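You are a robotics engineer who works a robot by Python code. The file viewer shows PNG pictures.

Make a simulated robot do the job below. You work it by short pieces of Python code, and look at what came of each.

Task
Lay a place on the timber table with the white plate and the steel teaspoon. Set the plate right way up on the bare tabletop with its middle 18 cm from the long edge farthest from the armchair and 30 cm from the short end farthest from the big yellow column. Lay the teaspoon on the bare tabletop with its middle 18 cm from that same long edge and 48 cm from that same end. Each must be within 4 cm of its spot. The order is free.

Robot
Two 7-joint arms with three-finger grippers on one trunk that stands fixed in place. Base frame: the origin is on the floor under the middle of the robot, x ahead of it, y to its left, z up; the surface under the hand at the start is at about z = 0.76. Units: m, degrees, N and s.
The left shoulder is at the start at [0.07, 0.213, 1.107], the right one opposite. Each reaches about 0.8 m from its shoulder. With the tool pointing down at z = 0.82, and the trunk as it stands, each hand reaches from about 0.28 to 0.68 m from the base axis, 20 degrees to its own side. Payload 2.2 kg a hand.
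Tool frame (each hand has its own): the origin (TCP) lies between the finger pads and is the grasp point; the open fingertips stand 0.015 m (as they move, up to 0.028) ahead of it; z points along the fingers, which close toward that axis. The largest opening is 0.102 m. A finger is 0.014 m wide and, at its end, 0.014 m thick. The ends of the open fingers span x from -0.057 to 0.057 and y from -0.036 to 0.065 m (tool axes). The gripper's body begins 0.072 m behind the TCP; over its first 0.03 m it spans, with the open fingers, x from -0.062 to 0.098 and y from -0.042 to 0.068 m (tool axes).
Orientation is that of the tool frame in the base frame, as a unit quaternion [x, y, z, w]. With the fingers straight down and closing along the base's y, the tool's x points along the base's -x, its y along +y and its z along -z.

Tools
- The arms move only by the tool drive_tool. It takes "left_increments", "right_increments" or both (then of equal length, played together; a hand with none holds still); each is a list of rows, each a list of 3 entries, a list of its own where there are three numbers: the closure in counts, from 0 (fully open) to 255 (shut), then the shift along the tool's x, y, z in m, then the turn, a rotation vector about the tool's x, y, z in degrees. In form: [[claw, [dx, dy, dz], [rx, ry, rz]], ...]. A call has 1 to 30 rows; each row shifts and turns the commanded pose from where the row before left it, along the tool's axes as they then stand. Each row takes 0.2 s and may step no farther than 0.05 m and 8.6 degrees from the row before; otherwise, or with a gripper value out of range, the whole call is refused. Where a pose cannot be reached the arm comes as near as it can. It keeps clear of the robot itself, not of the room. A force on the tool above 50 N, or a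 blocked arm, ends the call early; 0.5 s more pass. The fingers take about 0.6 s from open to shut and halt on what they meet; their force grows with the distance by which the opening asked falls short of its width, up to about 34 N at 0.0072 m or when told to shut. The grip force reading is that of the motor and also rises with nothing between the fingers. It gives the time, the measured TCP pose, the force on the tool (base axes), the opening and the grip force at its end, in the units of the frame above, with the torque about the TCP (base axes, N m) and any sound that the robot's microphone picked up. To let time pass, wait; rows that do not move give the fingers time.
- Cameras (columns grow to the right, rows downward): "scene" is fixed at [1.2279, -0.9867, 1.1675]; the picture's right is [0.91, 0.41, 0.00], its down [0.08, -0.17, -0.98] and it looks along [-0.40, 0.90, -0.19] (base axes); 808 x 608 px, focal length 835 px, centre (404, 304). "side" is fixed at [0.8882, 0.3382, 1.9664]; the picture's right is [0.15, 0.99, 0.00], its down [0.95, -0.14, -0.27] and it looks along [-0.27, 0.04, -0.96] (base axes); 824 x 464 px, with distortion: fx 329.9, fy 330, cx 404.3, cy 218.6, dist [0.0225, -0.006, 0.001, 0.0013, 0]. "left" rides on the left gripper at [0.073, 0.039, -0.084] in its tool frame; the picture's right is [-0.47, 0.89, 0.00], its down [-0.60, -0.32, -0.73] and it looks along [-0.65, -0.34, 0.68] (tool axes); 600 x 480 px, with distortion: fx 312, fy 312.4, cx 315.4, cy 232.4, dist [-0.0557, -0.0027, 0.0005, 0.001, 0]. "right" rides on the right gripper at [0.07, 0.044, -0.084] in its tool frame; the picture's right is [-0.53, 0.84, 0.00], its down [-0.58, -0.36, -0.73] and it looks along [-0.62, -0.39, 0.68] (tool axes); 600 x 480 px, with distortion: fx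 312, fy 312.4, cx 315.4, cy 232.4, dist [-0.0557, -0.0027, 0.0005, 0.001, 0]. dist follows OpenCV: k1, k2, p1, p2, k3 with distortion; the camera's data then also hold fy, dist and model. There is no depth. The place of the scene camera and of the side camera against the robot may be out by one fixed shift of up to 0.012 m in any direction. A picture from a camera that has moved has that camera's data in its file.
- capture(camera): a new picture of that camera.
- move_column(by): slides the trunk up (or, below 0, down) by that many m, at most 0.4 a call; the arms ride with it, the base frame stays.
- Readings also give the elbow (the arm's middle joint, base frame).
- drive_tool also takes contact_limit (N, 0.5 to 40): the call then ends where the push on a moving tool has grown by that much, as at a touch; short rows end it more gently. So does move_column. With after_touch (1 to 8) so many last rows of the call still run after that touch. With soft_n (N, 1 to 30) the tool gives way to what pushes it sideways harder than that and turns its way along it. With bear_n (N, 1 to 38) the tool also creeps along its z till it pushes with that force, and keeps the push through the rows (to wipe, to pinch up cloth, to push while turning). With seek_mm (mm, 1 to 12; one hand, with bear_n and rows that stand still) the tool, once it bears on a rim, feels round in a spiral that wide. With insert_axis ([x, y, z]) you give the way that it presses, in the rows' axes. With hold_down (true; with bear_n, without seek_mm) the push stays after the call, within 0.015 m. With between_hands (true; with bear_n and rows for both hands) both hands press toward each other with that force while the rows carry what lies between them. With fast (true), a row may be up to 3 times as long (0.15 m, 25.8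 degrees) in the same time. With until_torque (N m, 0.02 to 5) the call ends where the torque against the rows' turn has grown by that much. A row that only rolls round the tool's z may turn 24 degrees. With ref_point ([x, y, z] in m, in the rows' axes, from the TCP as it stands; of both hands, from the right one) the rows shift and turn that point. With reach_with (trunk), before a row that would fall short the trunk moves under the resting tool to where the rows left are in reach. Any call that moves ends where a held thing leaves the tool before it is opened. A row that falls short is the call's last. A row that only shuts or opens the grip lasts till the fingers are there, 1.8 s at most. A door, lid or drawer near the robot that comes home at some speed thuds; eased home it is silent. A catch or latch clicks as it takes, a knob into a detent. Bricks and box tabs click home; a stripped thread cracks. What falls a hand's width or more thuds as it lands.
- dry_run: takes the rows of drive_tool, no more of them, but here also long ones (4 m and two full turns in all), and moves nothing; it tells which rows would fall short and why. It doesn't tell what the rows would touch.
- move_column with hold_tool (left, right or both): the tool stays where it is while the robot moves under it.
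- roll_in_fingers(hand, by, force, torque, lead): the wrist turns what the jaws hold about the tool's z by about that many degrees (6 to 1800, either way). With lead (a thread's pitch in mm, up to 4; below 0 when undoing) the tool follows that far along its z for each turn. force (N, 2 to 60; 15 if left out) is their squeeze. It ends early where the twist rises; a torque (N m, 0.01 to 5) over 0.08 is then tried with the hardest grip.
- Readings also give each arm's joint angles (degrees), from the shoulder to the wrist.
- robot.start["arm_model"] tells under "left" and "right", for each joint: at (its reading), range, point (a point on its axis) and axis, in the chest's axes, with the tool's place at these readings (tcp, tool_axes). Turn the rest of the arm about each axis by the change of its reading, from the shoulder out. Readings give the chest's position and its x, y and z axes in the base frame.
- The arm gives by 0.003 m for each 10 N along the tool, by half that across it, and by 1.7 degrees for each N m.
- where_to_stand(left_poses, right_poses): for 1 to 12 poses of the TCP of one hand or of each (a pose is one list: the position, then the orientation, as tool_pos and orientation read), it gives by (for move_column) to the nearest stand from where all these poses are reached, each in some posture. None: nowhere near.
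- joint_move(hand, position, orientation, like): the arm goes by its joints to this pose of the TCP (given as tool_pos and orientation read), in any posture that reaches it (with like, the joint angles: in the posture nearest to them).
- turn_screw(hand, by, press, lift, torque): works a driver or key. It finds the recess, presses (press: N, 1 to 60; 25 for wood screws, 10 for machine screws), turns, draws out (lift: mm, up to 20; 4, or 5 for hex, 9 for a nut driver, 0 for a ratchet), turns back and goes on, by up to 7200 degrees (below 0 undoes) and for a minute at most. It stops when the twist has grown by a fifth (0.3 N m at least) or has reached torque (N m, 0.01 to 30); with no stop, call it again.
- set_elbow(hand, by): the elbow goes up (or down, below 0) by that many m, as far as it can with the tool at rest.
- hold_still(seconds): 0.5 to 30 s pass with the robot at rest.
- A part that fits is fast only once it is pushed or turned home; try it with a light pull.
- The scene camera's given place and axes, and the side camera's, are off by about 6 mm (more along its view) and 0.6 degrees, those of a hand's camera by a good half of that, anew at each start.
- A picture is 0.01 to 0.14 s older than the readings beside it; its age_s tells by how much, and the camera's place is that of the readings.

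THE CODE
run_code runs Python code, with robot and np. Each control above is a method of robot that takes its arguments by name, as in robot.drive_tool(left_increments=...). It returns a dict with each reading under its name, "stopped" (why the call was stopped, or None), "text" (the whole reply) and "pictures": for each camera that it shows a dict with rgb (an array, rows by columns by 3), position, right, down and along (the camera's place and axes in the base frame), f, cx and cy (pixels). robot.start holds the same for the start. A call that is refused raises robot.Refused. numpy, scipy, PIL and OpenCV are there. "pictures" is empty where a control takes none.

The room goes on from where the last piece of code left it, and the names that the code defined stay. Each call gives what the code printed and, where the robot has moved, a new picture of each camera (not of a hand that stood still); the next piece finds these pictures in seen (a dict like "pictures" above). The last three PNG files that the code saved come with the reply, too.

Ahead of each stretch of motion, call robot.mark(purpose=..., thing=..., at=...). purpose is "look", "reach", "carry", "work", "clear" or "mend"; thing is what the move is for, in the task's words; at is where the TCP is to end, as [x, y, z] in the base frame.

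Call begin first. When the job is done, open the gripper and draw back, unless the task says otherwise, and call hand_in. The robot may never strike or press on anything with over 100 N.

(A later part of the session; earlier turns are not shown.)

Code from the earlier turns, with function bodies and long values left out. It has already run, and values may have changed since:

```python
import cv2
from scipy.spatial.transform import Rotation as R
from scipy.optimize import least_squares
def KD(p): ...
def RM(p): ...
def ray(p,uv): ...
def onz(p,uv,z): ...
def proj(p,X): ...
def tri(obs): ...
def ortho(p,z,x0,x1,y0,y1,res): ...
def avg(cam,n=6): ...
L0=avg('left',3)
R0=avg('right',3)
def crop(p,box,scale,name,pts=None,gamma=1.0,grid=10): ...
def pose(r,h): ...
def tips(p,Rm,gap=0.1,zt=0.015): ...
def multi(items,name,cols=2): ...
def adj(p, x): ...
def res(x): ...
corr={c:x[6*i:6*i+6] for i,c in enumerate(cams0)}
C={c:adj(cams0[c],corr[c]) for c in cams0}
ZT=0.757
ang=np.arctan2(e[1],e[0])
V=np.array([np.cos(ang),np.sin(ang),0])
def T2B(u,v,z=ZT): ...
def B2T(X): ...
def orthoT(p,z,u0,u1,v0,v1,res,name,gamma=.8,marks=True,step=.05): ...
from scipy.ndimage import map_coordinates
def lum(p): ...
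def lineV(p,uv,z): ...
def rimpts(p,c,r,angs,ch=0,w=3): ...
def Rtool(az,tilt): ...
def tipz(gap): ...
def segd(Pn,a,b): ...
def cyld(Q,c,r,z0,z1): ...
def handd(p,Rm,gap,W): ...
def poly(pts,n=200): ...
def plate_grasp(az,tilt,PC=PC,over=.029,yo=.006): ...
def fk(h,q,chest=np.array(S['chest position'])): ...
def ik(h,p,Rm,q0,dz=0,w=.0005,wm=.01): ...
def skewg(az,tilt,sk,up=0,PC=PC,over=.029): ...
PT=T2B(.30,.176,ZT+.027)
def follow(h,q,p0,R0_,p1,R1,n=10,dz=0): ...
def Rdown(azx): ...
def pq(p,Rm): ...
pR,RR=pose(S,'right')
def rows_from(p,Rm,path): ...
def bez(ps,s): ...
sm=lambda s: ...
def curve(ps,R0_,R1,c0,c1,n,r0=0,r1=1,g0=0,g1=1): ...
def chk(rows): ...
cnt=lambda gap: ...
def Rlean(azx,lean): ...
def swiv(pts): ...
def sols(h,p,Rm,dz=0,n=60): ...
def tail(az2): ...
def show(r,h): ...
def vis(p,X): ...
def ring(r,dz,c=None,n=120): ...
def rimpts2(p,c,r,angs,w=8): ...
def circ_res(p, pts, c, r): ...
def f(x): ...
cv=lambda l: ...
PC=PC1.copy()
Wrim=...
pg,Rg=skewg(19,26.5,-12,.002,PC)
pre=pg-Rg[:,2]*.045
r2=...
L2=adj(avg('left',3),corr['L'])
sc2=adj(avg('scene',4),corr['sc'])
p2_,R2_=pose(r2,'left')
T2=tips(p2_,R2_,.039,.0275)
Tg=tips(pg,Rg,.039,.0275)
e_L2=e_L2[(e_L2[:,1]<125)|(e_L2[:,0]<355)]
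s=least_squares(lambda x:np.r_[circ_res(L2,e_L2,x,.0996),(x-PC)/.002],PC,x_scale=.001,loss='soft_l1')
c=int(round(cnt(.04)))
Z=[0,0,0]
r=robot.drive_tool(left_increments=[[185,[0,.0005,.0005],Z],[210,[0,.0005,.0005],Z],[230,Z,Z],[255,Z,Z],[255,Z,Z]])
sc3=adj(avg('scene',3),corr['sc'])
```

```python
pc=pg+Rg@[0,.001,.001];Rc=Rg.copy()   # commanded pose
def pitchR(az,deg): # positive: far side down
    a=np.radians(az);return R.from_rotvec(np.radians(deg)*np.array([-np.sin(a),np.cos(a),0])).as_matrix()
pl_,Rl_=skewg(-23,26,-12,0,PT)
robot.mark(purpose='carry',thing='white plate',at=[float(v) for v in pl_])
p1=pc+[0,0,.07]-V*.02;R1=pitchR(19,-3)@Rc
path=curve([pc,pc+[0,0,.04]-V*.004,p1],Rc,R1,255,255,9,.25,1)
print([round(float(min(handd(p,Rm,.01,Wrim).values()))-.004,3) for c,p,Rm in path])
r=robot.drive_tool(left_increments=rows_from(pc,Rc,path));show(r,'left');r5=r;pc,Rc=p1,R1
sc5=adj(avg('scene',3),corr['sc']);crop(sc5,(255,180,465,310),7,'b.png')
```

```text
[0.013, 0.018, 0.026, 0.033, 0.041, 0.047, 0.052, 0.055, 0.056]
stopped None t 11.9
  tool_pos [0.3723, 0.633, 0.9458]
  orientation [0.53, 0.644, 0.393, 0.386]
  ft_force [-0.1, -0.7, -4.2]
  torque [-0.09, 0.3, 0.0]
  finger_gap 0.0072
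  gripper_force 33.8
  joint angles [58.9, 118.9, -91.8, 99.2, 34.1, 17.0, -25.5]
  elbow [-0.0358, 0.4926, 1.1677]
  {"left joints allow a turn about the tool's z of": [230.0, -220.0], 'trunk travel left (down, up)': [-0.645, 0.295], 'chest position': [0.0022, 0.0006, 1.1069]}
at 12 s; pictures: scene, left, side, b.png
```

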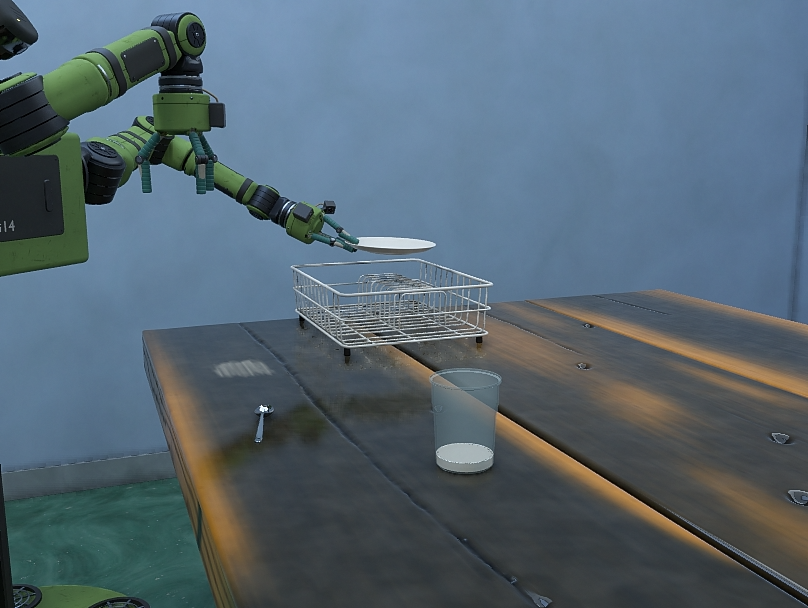

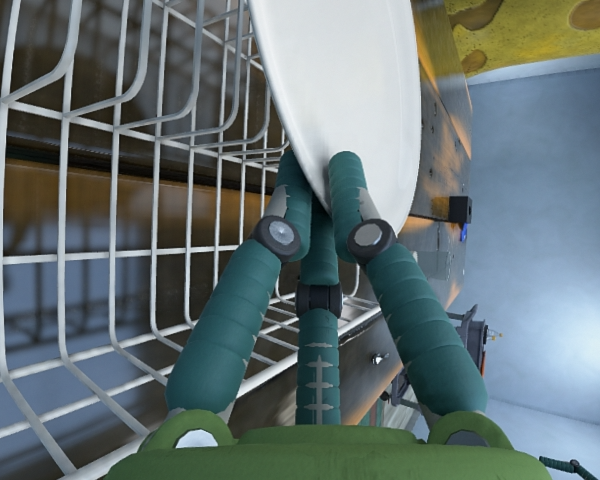

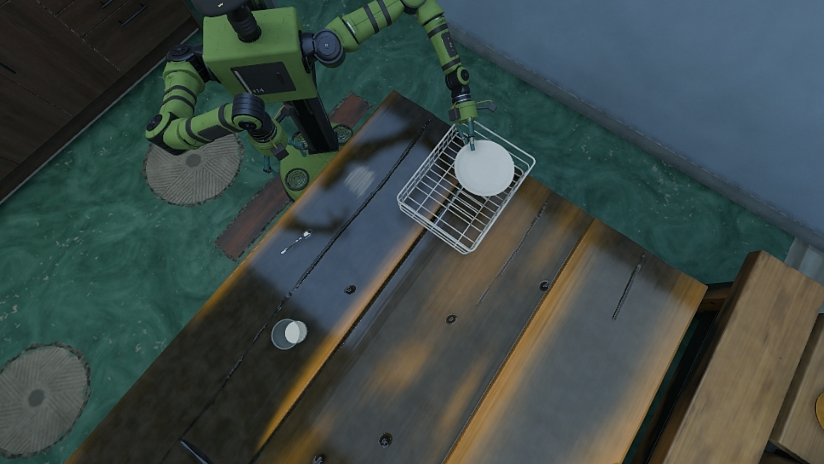

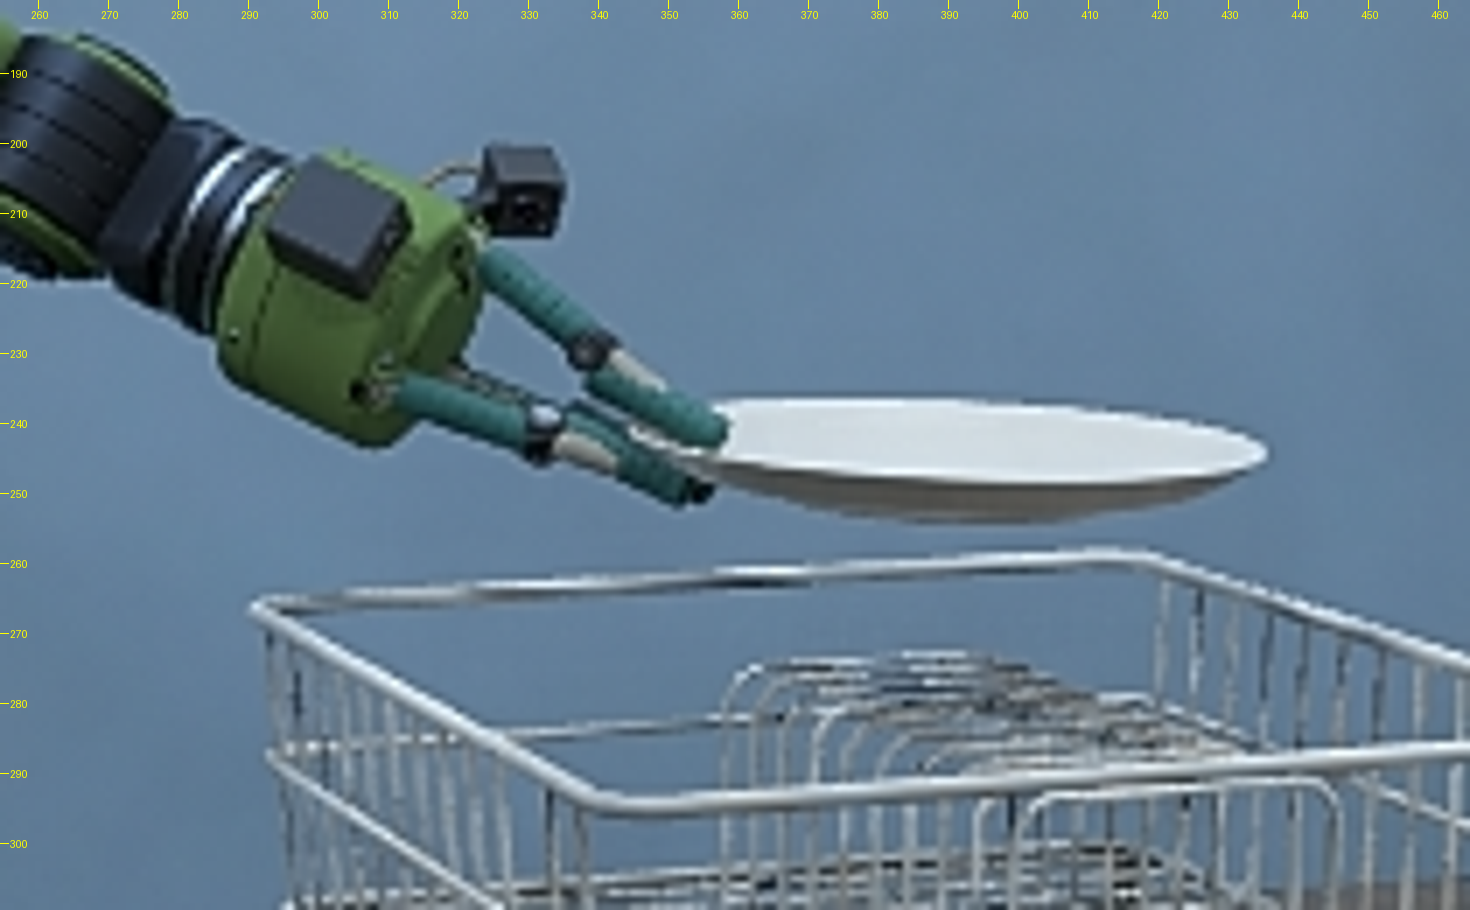

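```python
def circ3(c,rv,r,a,dz=0): return c+R.from_rotvec([rv[0],rv[1],0]).apply(np.c_[r*np.cos(a),r*np.sin(a),dz+0*a])
def fitplate(cs,c,rv,hand=None,it=(5,3,2)):
    x=np.r_[c,rv]
    for w in it:
        obs=[];A=np.radians(np.arange(0,360,5))
        for p,ws in cs:
            X=circ3(x[:3],x[3:],.0996,A);q=proj(p,X);t=proj(p,circ3(x[:3],x[3:],.0996,A+.01))-q;img=p['rgb'][...,0].astype(float);qc=proj(p,x[:3])
            for k in range(len(A)):
                if hand is not None and np.linalg.norm(X[k]-hand)<.075: continue
                if not(8<q[k,0]<img.shape[1]-8 and 8<q[k,1]<img.shape[0]-8): continue
                n=np.array([t[k,1],-t[k,0]]);n/=np.linalg.norm(n);n*=np.sign(n@(q[k]-qc))
                s=np.arange(-w*ws,w*ws,.1);g=map_coordinates(img,[q[k,1]+s*n[1],q[k,0]+s*n[0]],order=1);d=np.convolve(np.gradient(g),np.ones(9)/9,'same')
                obs.append((p,A[k],q[k]+s[np.argmin(d)]*n,n))
        f=lambda x:np.array([(proj(p,circ3(x[:3],x[3:],.0996,np.array([a])))-e)@n for p,a,e,n in obs])
        s=least_squares(f,x,loss='soft_l1',f_scale=.5,x_scale=.001);x=s.x
    return x,np.median(np.abs(s.fun))
sd5=adj(avg('side',3),corr['sd']);L5=adj(avg('left',2),corr['L'])
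p5,R5=pose(r5,'left')
x,e=fitplate([(sc5,1),(sd5,1),(L5,2)],PC+[0,0,.066]-V*.02,[-.014,.04],p5);print(x,np.degrees(x[3:]),e)
Afull=np.linspace(0,2*np.pi,72)
plate_t=(x[:3]-p5)@R5;foot_t=(circ3(x[:3],x[3:],.052,Afull,-.0205)-p5)@R5;rim_t=(circ3(x[:3],x[3:],.0996,Afull)-p5)@R5
def fingerpts(gap,zt=.025):
    rho=gap/2+.007;A=np.linspace(0,2*np.pi,24)
    return [np.c_[rho*np.cos(a)+.007*np.cos(A),rho*np.sin(a)+.007*np.sin(A),zt+0*A] for a in np.radians([90,210,330])]
body_t=np.c_[.043*np.cos(Afull),.043*np.sin(Afull),-.072+0*Afull]
def lows(Rm,gap=.01): return dict(foot=(foot_t@Rm.T)[:,2].min().round(4),footmax=(foot_t@Rm.T)[:,2].max().round(4),fing=[(f@Rm.T)[:,2].min().round(4) for f in fingerpts(gap)],body=(body_t@Rm.T)[:,2].min().round(4))
print(plate_t,lows(R5),R5)
crop(sc5,(315,215,445,265),11,'b.png',pts=proj(sc5,np.r_[foot_t,rim_t,*fingerpts(.01)]@R5.T+p5))
```

```text
[ 0.4662  0.6622  0.9457 -0.009   0.0569] [-0.5145  3.2588] 0.18892779011427532
[0.0158 0.0393 0.0887] {'foot': np.float64(-0.0236), 'footmax': np.float64(-0.0176), 'fing': [np.float64(-0.0052), np.float64(-0.0209), np.float64(-0.0225)], 'body': np.float64(-0.0113)} [[-0.1394  0.3796  0.9146]
 [ 0.9869  0.1285  0.0971]
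 [-0.0807  0.9162 -0.3926]]
at 12 s; pictures: b.png
```

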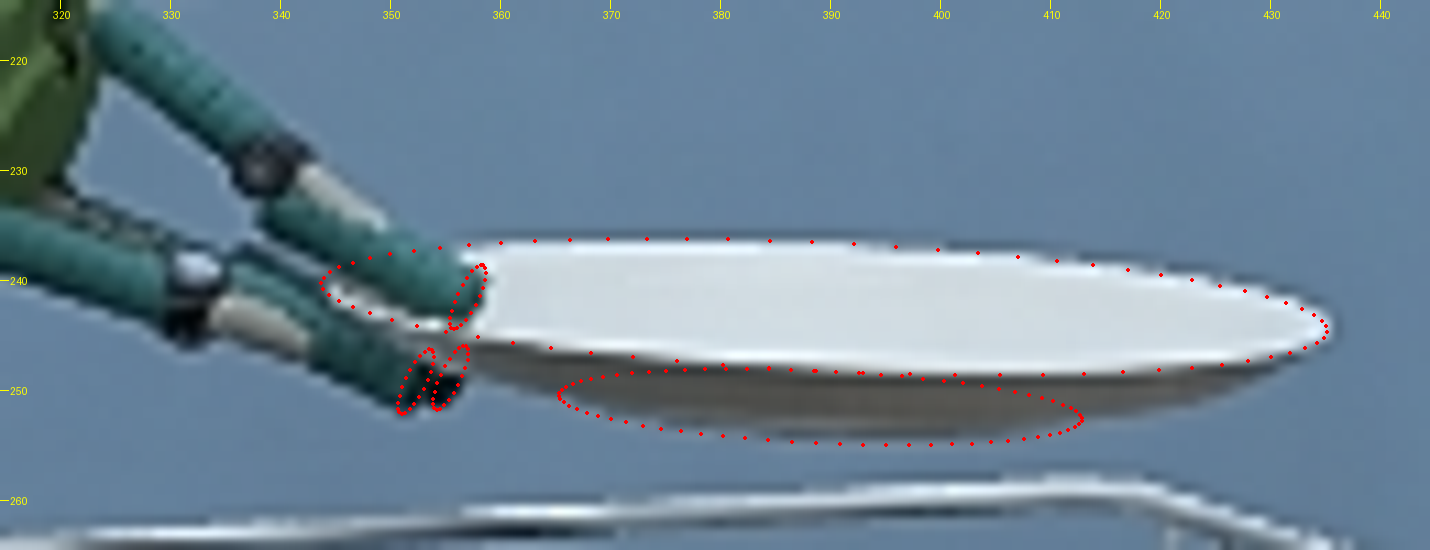

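```python
spotP=T2B(.30,.177)
R1=R.from_euler('z',-41,degrees=True).as_matrix()@pitchR(17,1)@Rc
p1=spotP-R1@plate_t;p1[2]=ZT+.025+.013;p1[:2]+=.003*np.array([np.cos(-.42),np.sin(-.42)])
top=np.r_[p1[:2],.955]
path=curve([pc,pc*.3+top*.7,top,p1],Rc,R1,255,255,24,0,.75)
print(p1,chk(rows_from(pc,Rc,path)))
from scipy.spatial.distance import cdist
cl=[(round(float(min(handd(p,Rm,.01,Wrim).values()))-.004,3),round(float(cdist(np.r_[rim_t,foot_t]@Rm.T+p,Wrim).min())-.004,3)) for c,p,Rm in path];print(cl)
t=robot.dry_run(left_increments=rows_from(pc,Rc,path+[(255,p1-[0,0,.02],R1),(100,p1-R1[:,2]*.06,R1),(0,p1-R1[:,2]*.08+[0,0,.1],R1)]))['text'];print(t)
if 'every row' in t and np.min(cl)>.02:
    robot.mark(purpose='carry',thing='white plate',at=[float(p1[0]),float(p1[1]),ZT+.024])
    r=robot.drive_tool(left_increments=rows_from(pc,Rc,path));show(r,'left');r6=r;pc,Rc=p1,R1
    sc6=adj(avg('scene',3),corr['sc']);p6,R6=pose(r6,'left');crop(sc6,(130,270,330,380),7,'b.png',gamma=.8)
```

```text
[0.231  0.3726 0.795 ] (np.float64(0.024777944962646327), np.float64(3.4035746896797257))
[(0.055, 0.066), (0.052, 0.072), (0.05, 0.082), (0.05, 0.076), (0.053, 0.068), (0.044, 0.056), (0.04, 0.045), (0.041, 0.041), (0.052, 0.037), (0.067, 0.033), (0.083, 0.03), (0.098, 0.03), (0.107, 0.033), (0.105, 0.026), (0.103, 0.025), (0.099, 0.03), (0.095, 0.039), (0.092, 0.05), (0.09, 0.061), (0.089, 0.073), (0.089, 0.083), (0.089, 0.092), (0.09, 0.098), (0.09, 0.1)]
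every row is in reach
stopped None t 17.0
  tool_pos [0.2325, 0.3718, 0.796]
  orientation [0.726, 0.42, 0.229, 0.494]
  ft_force [0.3, 0.4, -4.0]
  torque [0.13, 0.33, -0.01]
  finger_gap 0.0072
  gripper_force 33.6
  joint angles [75.8, 121.8, -138.7, 117.2, 17.2, 37.4, -60.4]
  elbow [-0.0735, 0.4816, 1.1232]
  {"left joints allow a turn about the tool's z of": [160.0, -260.0], 'trunk travel left (down, up)': [-0.645, 0.295], 'chest position': [0.0021, 0.0004, 1.1069]}
at 17 s; pictures: scene, left, side, b.png
```

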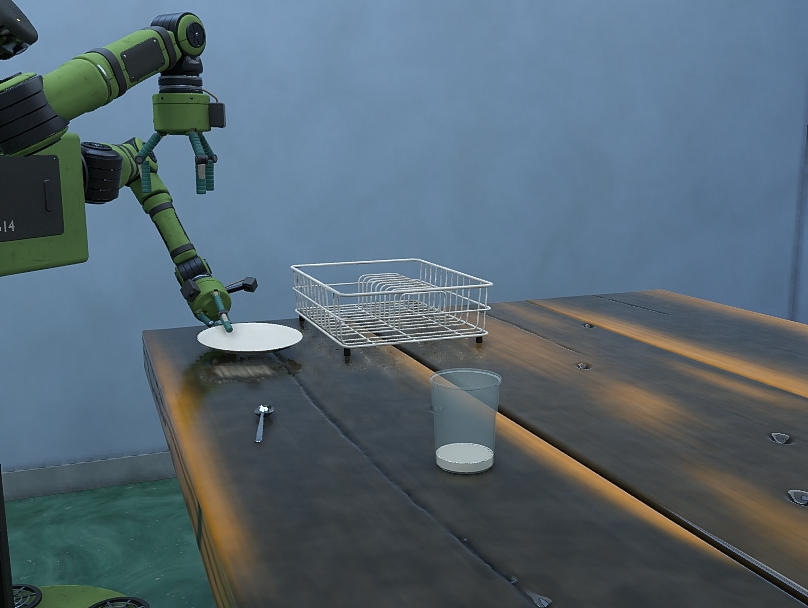

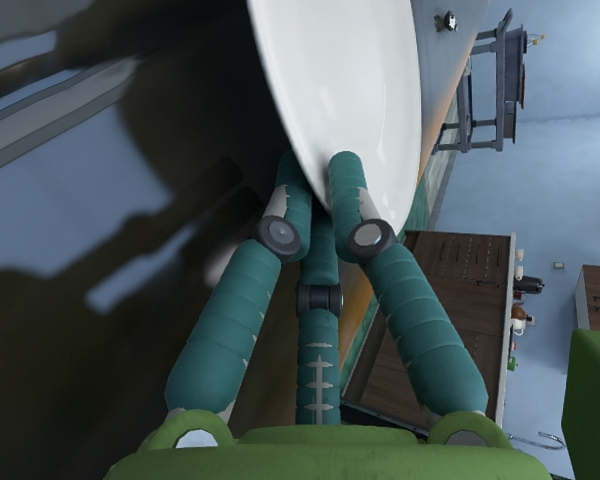

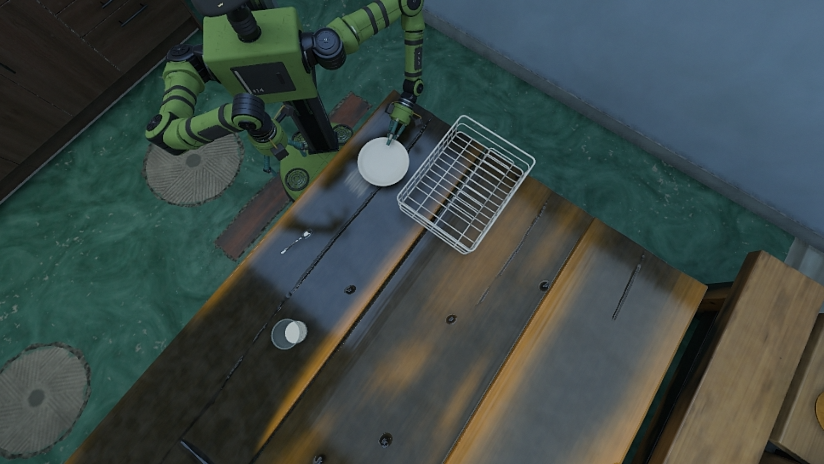

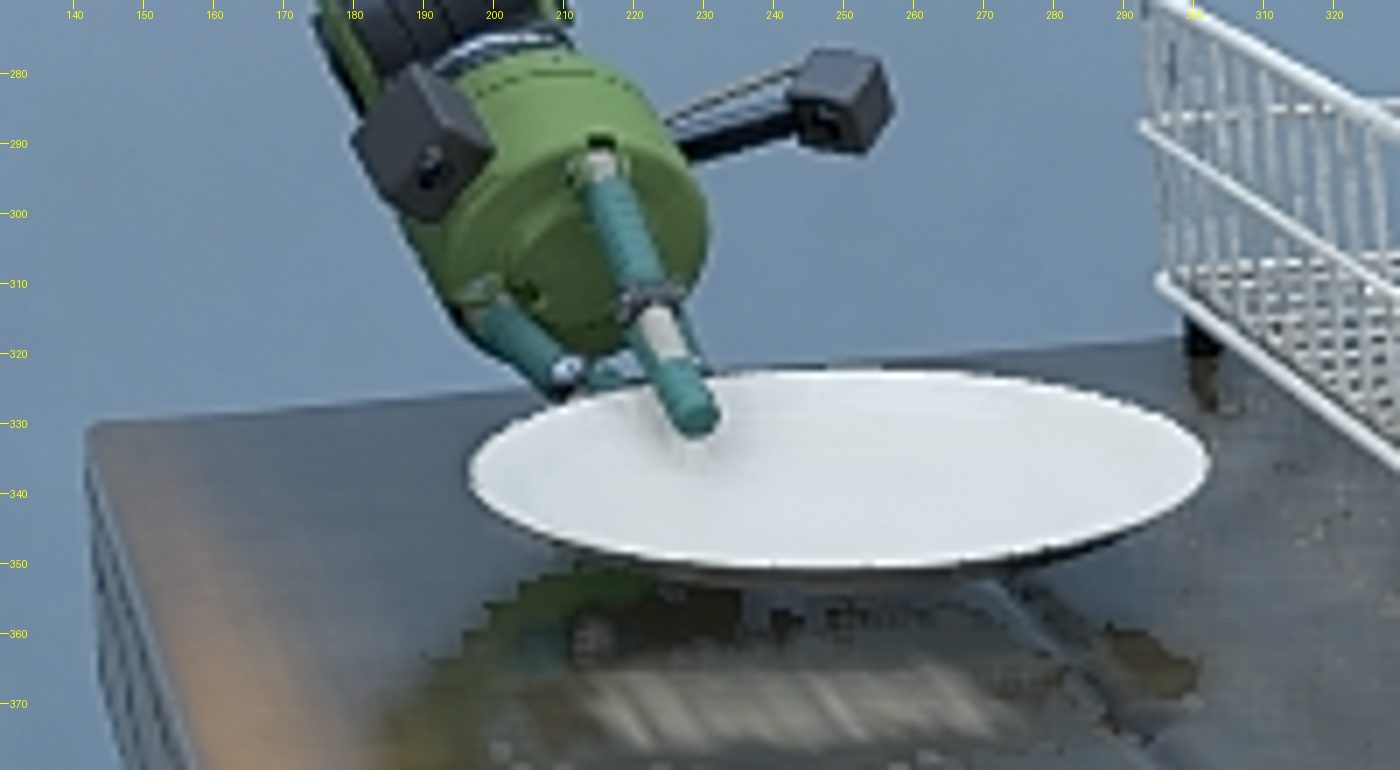

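```python
print(lows(R6),B2T(p6+R6@plate_t))
dz=np.cumsum([.003,.003,.002]+[.0012]*9)
r=robot.drive_tool(left_increments=rows_from(pc,Rc,[(255,pc-[0,0,d],Rc) for d in dz]),contact_limit=2.8);show(r,'left');r7=r
p7,R7=pose(r7,'left');print(p7[2]-ZT,lows(R7))
```

```text
{'foot': np.float64(-0.026), 'footmax': np.float64(-0.0183), 'fing': [np.float64(-0.0056), np.float64(-0.0211), np.float64(-0.0228)], 'body': np.float64(-0.01)} [0.3044 0.1784 0.7943]
stopped stopped in row 8 (left hand): the force on the tool changed by as much as was asked; the commanded pose now lies on the row's line, as far along as the tool got t 19.1
  tool_pos [0.2318, 0.3726, 0.7829]
  orientation [0.724, 0.419, 0.232, 0.497]
  ft_force [0.2, -0.7, -2.0]
  torque [0.15, 0.26, 0.02]
  finger_gap 0.0072
  gripper_force 34.0
  joint angles [80.1, 120.9, -143.3, 114.9, 17.2, 38.1, -61.6]
  elbow [-0.0702, 0.4808, 1.1124]
  {"left joints allow a turn about the tool's z of": [160.0, -260.0], 'trunk travel left (down, up)': [-0.645, 0.295], 'chest position': [0.0, 0.0008, 1.1071], 'stopped in row 8 (left hand)': "the force on the tool changed by as much as was asked; the commanded pose now lies on the row's line, as far along as the tool got"}
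0.025900000000000034 {'foot': np.float64(-0.0246), 'footmax': np.float64(-0.0179), 'fing': [np.float64(-0.0054), np.float64(-0.021), np.float64(-0.0227)], 'body': np.float64(-0.0107)}
at 19 s; pictures: scene, left, side
```

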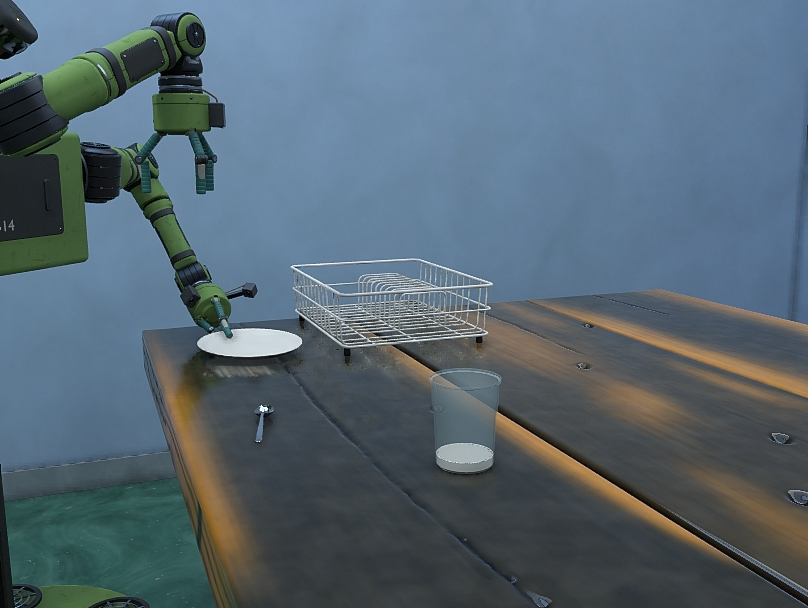

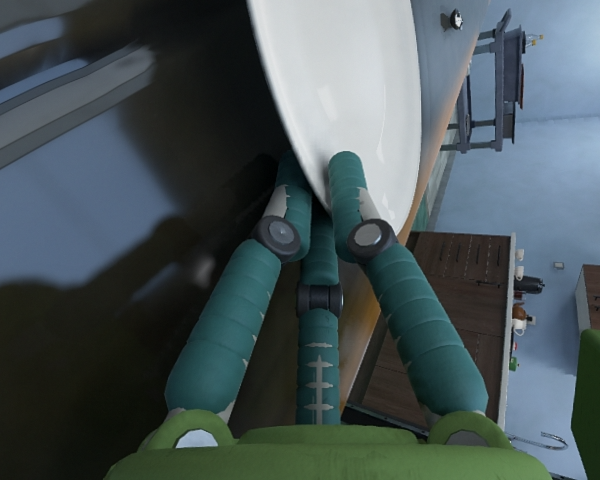

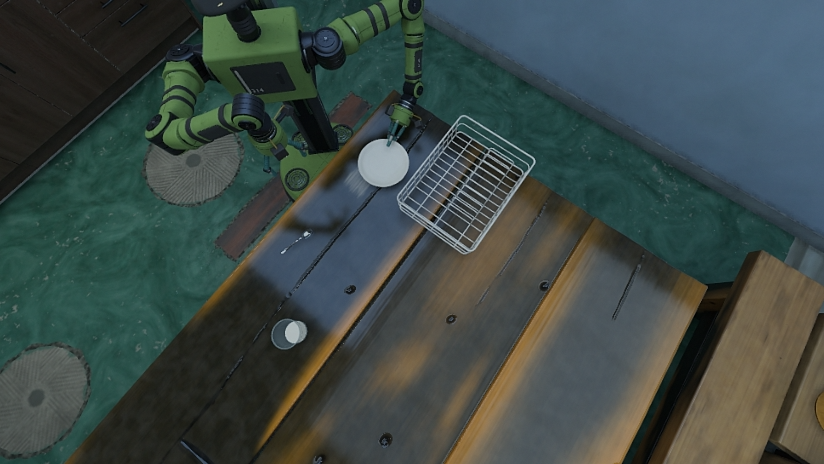

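```python
rr=[robot.capture(camera='left') for _ in range(6)];print(rr[0].keys())
if 'left_ft_force' in rr[0]: print(np.mean([q['left_ft_force'] for q in rr],0),np.mean([q['left_torque'] for q in rr],0))
sc7=adj(avg('scene',3),corr['sc']);sd7=adj(avg('side',3),corr['sd']);L7=adj(avg('left',3),corr['L'])
n=np.cross(rim_t[18]-rim_t[0],rim_t[36]-rim_t[0]);n=R7@n/np.linalg.norm(n)
x7,e=fitplate([(sc7,1),(sd7,1),(L7,2)],p7+R7@plate_t,[-n[1],n[0]],p7,it=(3,2));print(x7,np.degrees(x7[3:]),e,B2T(x7[:3]))
f=circ3(x7[:3],x7[3:],.052,Afull,-.02)[:,2];print(f.min(),f.max())
crop(L7,(150,80,400,300),5,'a.png',gamma=.5,grid=20)
```

```text
dict_keys(['stopped', 'text', 'taken', 'pictures'])
[0.3211 0.3318 0.7825 0.025  0.0506] [1.4315 2.8989] 0.12813424433616033 [0.3038 0.1773 0.7825]
0.759641312639394 0.7655050956436827
at 19 s; pictures: a.png
```

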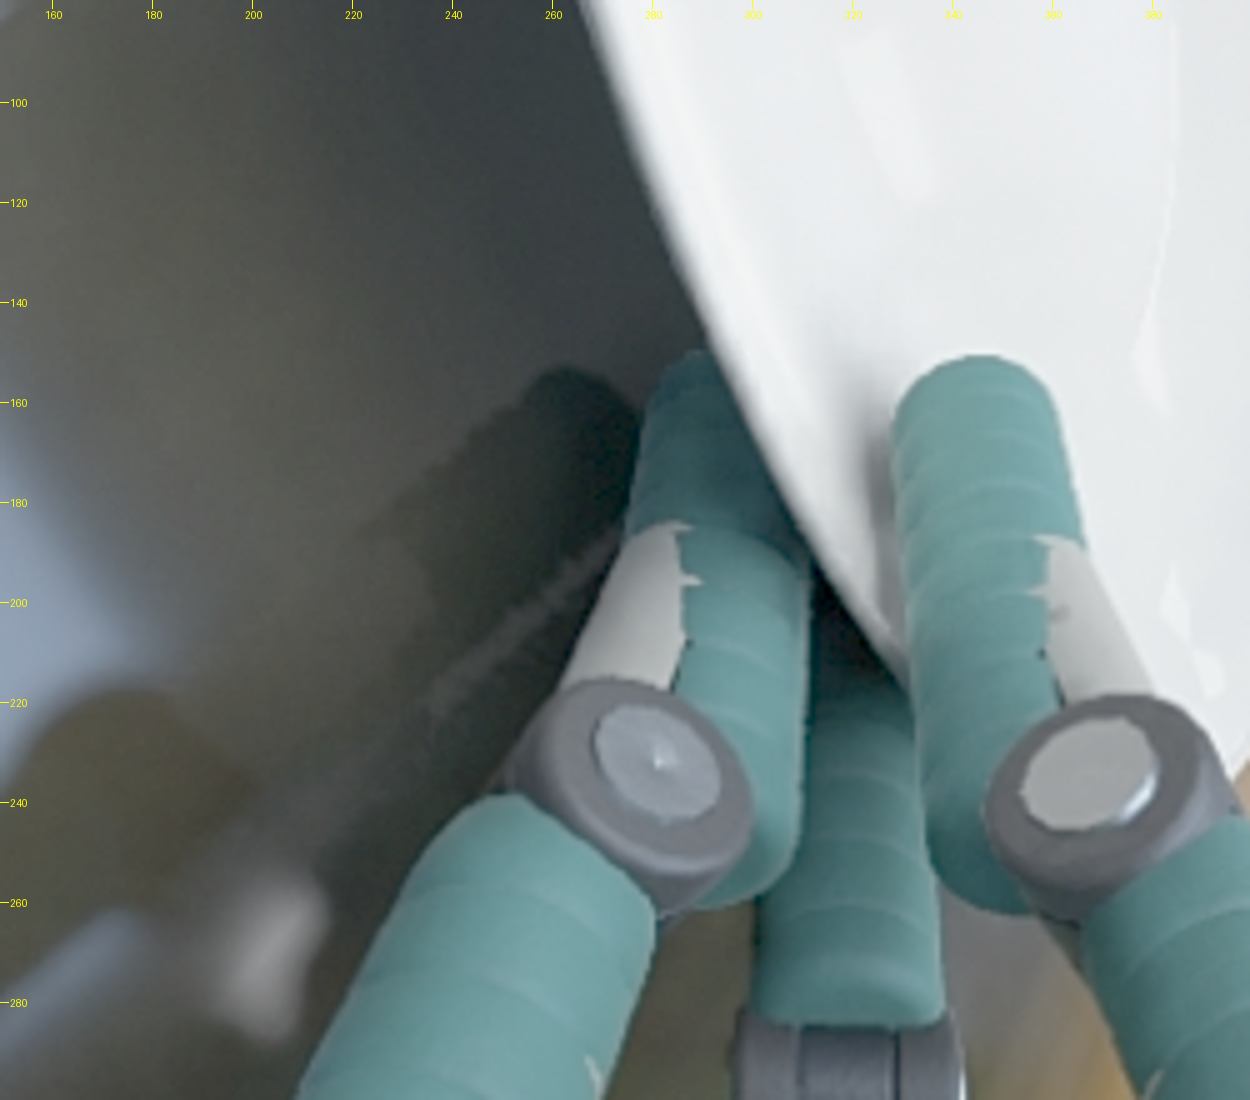

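```python
ZT=.7595
pc=np.r_[pc[:2],p7[2]]
back=-np.array([np.cos(np.radians(-27)),np.sin(np.radians(-27)),0])
seq=[(.013,.0018,0),(.017,.003,.0005),(.021,.0042,.0015),(.025,.0054,.0035),(.029,.0066,.0065),(.033,.0077,.010),(.037,.0088,.014),(.037,.009,.019),(.037,.009,.026),(.037,.010,.035),(.037,.012,.045)]
path=[(cnt(g),pc+[0,0,u]+back*b,Rc) for g,u,b in seq]
robot.mark(purpose='clear',thing='white plate',at=[float(v) for v in path[-1][1]])
r=robot.drive_tool(left_increments=rows_from(pc,Rc,path));show(r,'left');r8=r;pc=path[-1][1]
```

```text
stopped None t 21.8
  tool_pos [0.1917, 0.3916, 0.7961]
  orientation [0.726, 0.42, 0.227, 0.496]
  ft_force [0.5, 0.0, -0.2]
  torque [-0.02, -0.01, -0.01]
  finger_gap 0.0352
  gripper_force 0.0
  joint angles [73.2, 125.1, -139.9, 112.6, 14.2, 45.9, -60.2]
  elbow [-0.0878, 0.4746, 1.1347]
  {"left joints allow a turn about the tool's z of": [150.0, -260.0], 'trunk travel left (down, up)': [-0.645, 0.295], 'chest position': [-0.0003, 0.0006, 1.1071]}
at 22 s; pictures: scene, left, side
```

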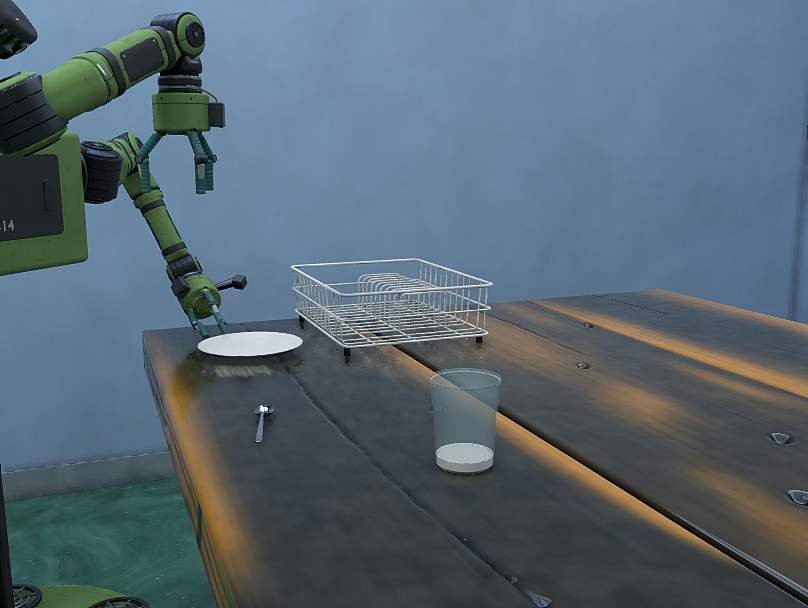

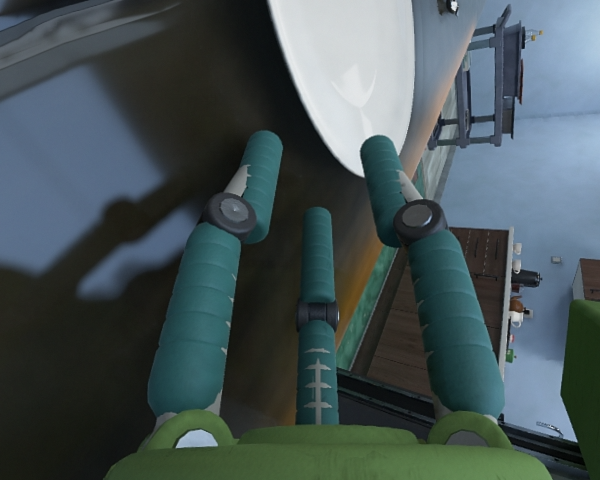

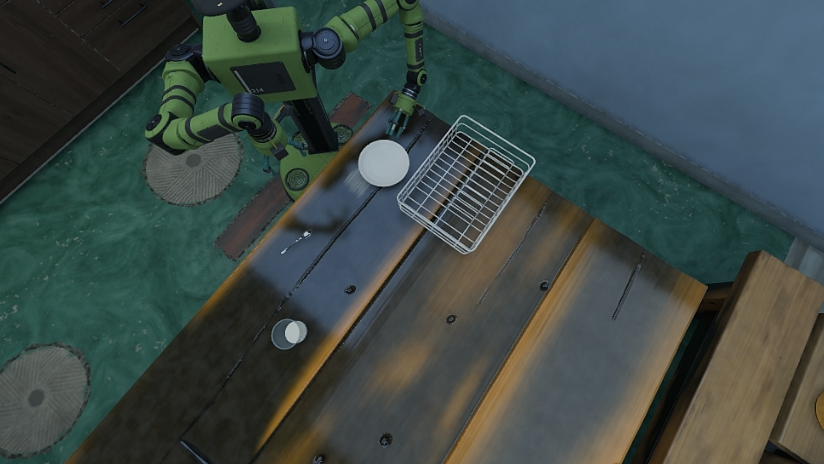

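```python
sc8=adj(avg('scene',3),corr['sc']);sd8=adj(avg('side',3),corr['sd']);L8=adj(avg('left',2),corr['L'])
p8,R8=pose(r8,'left')
x8,e=fitplate([(sc8,1),(sd8,1)],x7[:3]-[0,0,.003],[0,0],p8,it=(3,2));print(x8,np.degrees(x8[3:]),e,B2T(x8[:3]))
p1=pc+back*.01+[0,.02,.14];R1=pitchR(-35,12)@Rc
path=curve([pc,pc+back*.01+[0,0,.05],p1],Rc,R1,cnt(.037),0,8,.1,1,.3,.9)
t=robot.dry_run(left_increments=rows_from(pc,Rc,path))['text'];print(t,min(min(handd(p,Rm,.1,Wrim).values()) for c,p,Rm in path))
if 'every row' in t:
    robot.mark(purpose='clear',thing='white plate',at=[float(v) for v in p1])
    r=robot.drive_tool(left_increments=rows_from(pc,Rc,path));show(r,'left');r9=r
R0c=adj(R0,corr['R']);L0c=adj(L0,corr['L'])
print('neck',tri([(C['sc'],(262,413)),(C['sd'],(301.3,237)),(L0c,(231.3,247)),(R0c,(339.5,144))]))
print('tip',tri([(C['sc'],(266.5,404.5)),(C['sd'],(311.7,229.7)),(L0c,(242.5,232)),(R0c,(356,116.5))]))
print('end',tri([(C['sc'],(257,441.5)),(C['sd'],(280.5,253.3)),(L0c,(216,266)),(R0c,(310.5,182.5))]))
```

```text
[0.3207 0.3329 0.7796 0.0054 0.0067] [0.3085 0.3827] 0.1933676863194803 [0.3027 0.1778 0.7796]
every row is in reach 0.10688249963981475
stopped None t 23.8
  tool_pos [0.1856, 0.4163, 0.9363]
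  orientation [0.771, 0.448, 0.188, 0.412]
  ft_force [0.8, 0.2, -0.5]
  torque [-0.01, -0.01, -0.01]
  finger_gap 0.1
  gripper_force 0.1
  joint angles [40.5, 146.3, -100.7, 127.8, 10.4, 48.2, -38.5]
  elbow [-0.0874, 0.4039, 1.2827]
  {"left joints allow a turn about the tool's z of": [140.0, -270.0], 'trunk travel left (down, up)': [-0.645, 0.295], 'chest position': [-0.0001, 0.0006, 1.1071]}
neck (array([ 0.572 , -0.0048,  0.7724]), [array([ 0.1, -0.9]), array([-0.7,  0.2]), array([ 0.9, -0.8]), array([ 0. , -0.5])])
tip (array([0.5498, 0.0364, 0.7694]), [array([-1.4, -0.1]), array([-0. ,  0.3]), array([-0.1, -0.4]), array([1.2, 0.4])])
end (array([ 0.6176, -0.0859,  0.7614]), [array([ 0.3, -0.1]), array([-0.6, -0.3]), array([ 0.8, -0.5]), array([0.2, 0.1])])
at 24 s; pictures: scene, left, side
```

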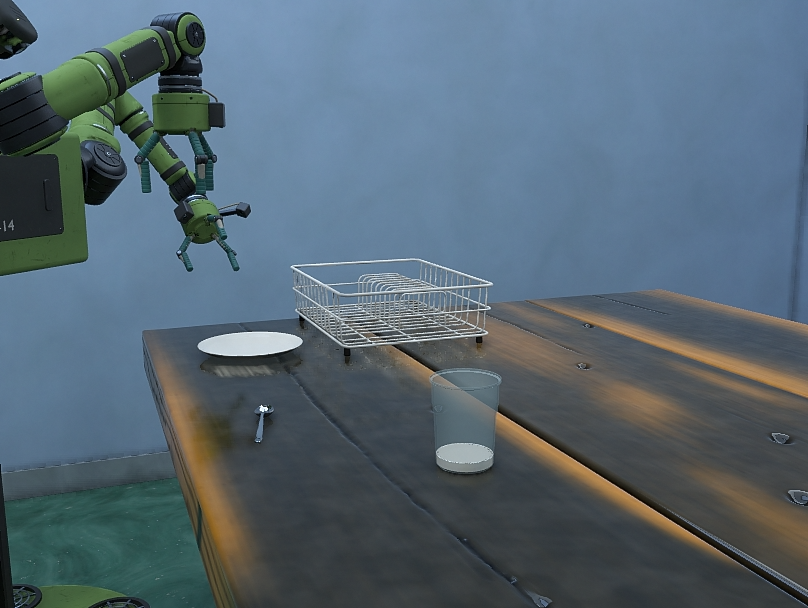

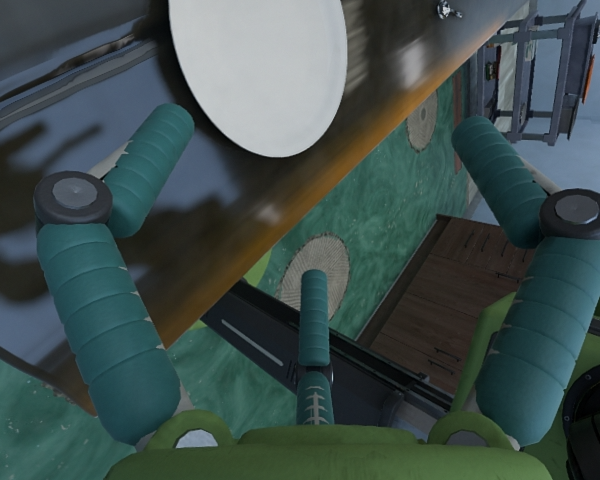

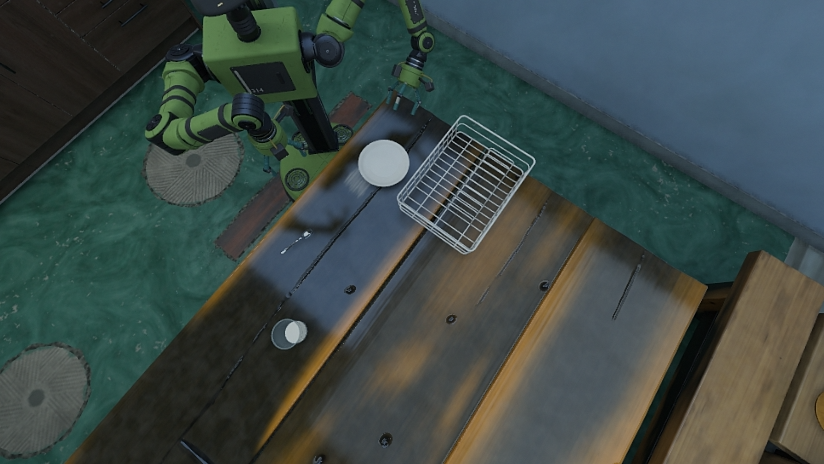

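```python
ZT=.76
def tipz(gap): return .028-.0435+np.sqrt(.0435**2-(gap/2-.02)**2)
s_end=np.array([.6176,-.0859,.7614]);s_az=119.0;LEAN=6.5;GD=.068
def spoon_pose(end,az,h=.004,lean=LEAN):
    Rm=Rlean(az,lean);g=np.r_[end[:2],ZT+h]+Rdown(az)[:,0]*GD
    return g-Rm@[0,.0042,.0275],Rm
ps,Rs=spoon_pose(s_end,s_az)
pt,Rt=spoon_pose(T2B(.48,.176-.07),np.degrees(ang))
pr,Rr=pose(r9,'right');print(pr,ps,pt)
pr=(pr+pR)/2
hov=ps+[0,0,.03]
path=curve([pr,np.r_[pr[:2]*.3+hov[:2]*.7,1.03],hov+[0,0,.1],hov],Rr,Rs,0,cnt(.031),17,0,.85,.25,.75)
rest=[(178,ps,Rs),(255,ps+[0,0,.05],Rs),(255,pt+[0,0,.05],Rt),(255,pt-[0,0,.003],Rt)]
t=robot.dry_run(right_increments=rows_from(pr,Rr,path+rest))['text'];print(t,chk(rows_from(pr,Rr,path)))
if 'every row' in t:
    robot.mark(purpose='reach',thing='steel teaspoon',at=[float(v) for v in ps])
    r=robot.drive_tool(right_increments=rows_from(pr,Rr,path));show(r,'right');r10=r
```

```text
[0.4111 0.05   1.1009] [ 0.5825 -0.0312  0.7913] [0.4394 0.2067 0.7913]
every row is in reach (np.float64(0.03107446605769126), np.float64(6.356988653073614))
stopped None t 27.5
  tool_pos [0.5796, -0.0318, 0.8205]
  orientation [0.506, 0.861, 0.029, -0.048]
  ft_force [0.3, 0.8, -1.0]
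  torque [0.01, -0.01, 0.01]
  finger_gap 0.0283
  gripper_force 0.1
  joint angles [84.1, 6.5, -95.7, 49.0, -84.0, 79.9, -77.3]
  elbow [0.3694, -0.2204, 1.0744]
  {"right joints allow a turn about the tool's z of": [250.0, -90.0], 'trunk travel left (down, up)': [-0.645, 0.295], 'chest position': [0.0013, 0.0008, 1.1074]}
at 27 s; pictures: scene, right, side
```

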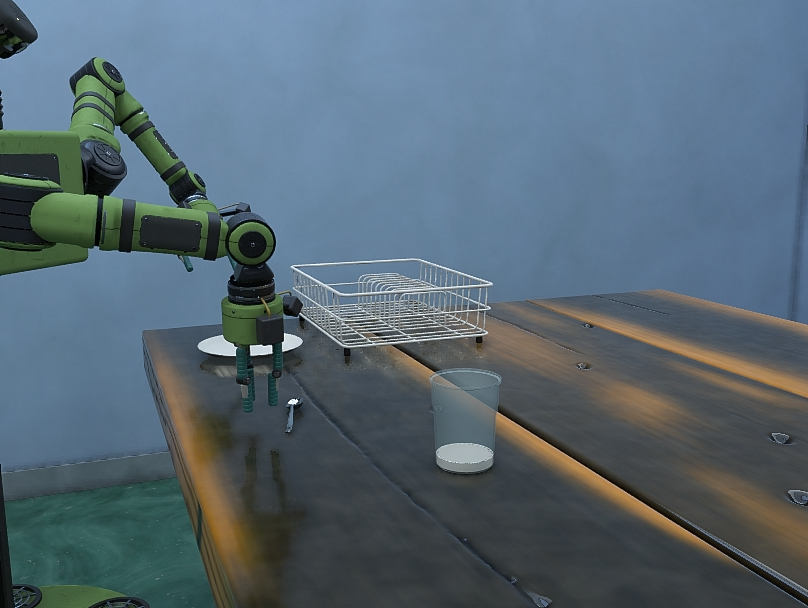

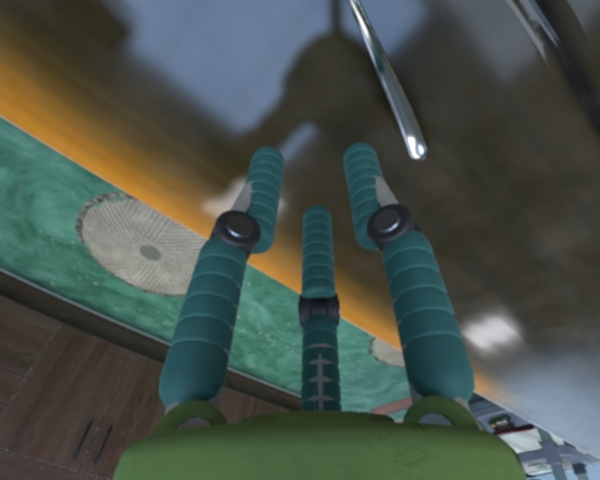

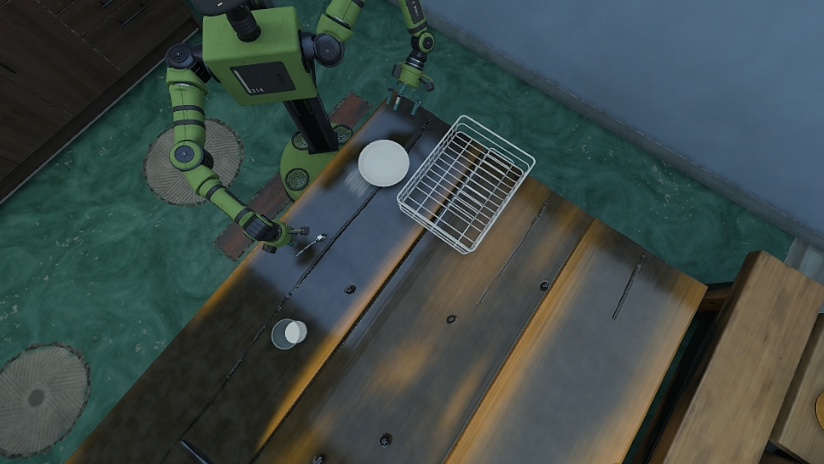

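```python
print(r10['text'])
a0=seen['right']['rgb'].astype(float)
scA=adj(avg('scene',4),corr['sc']);sdA=adj(avg('side',4),corr['sd']);RA=adj(avg('right',4),corr['R'])
print(np.abs(cv2.GaussianBlur(a0-RA['rgb'],(5,5),0))[0:170,340:440].max())
pA,RmA=pose(r10,'right');TA=tips(pA,RmA,.03,.0275)
multi([(scA,(230,375,320,445),9,dict(pts=proj(scA,TA))),(sdA,(280,220,340,267),13)],'a.png')
crop(RA,(220,0,460,240),5,'b.png',pts=proj(RA,TA),gamma=.8)
```

```text
t: 27.5
left_tool_pos: [0.1856, 0.4165, 0.9359]
left_orientation: [0.771, 0.448, 0.189, 0.412]
left_ft_force: [-0.3, 0.8, -0.4]
left_torque: [0.0, 0.0, 0.01]
left_finger_gap: 0.1
left_gripper_force: 0.1
left_joint angles: [40.7, 146.0, -101.0, 127.7, 10.4, 48.2, -38.7]
left_elbow: [-0.0875, 0.4038, 1.2833]
right_tool_pos: [0.5796, -0.0318, 0.8205]
right_orientation: [0.506, 0.861, 0.029, -0.048]
right_ft_force: [0.3, 0.8, -1.0]
right_torque: [0.01, -0.01, 0.01]
right_finger_gap: 0.0283
right_gripper_force: 0.1
right_joint angles: [84.1, 6.5, -95.7, 49.0, -84.0, 79.9, -77.3]
right_elbow: [0.3694, -0.2204, 1.0744]
right joints allow a turn about the tool's z of: [250.0, -90.0]
trunk travel left (down, up): [-0.645, 0.295]
chest position: [0.0013, 0.0008, 1.1074]
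chest axes: [[1.0, 0.0, -0.0001], [0.0, 1.0, 0.0], [0.0001, 0.0, 1.0]]
31.671875
at 27 s; pictures: a.png, b.png
```

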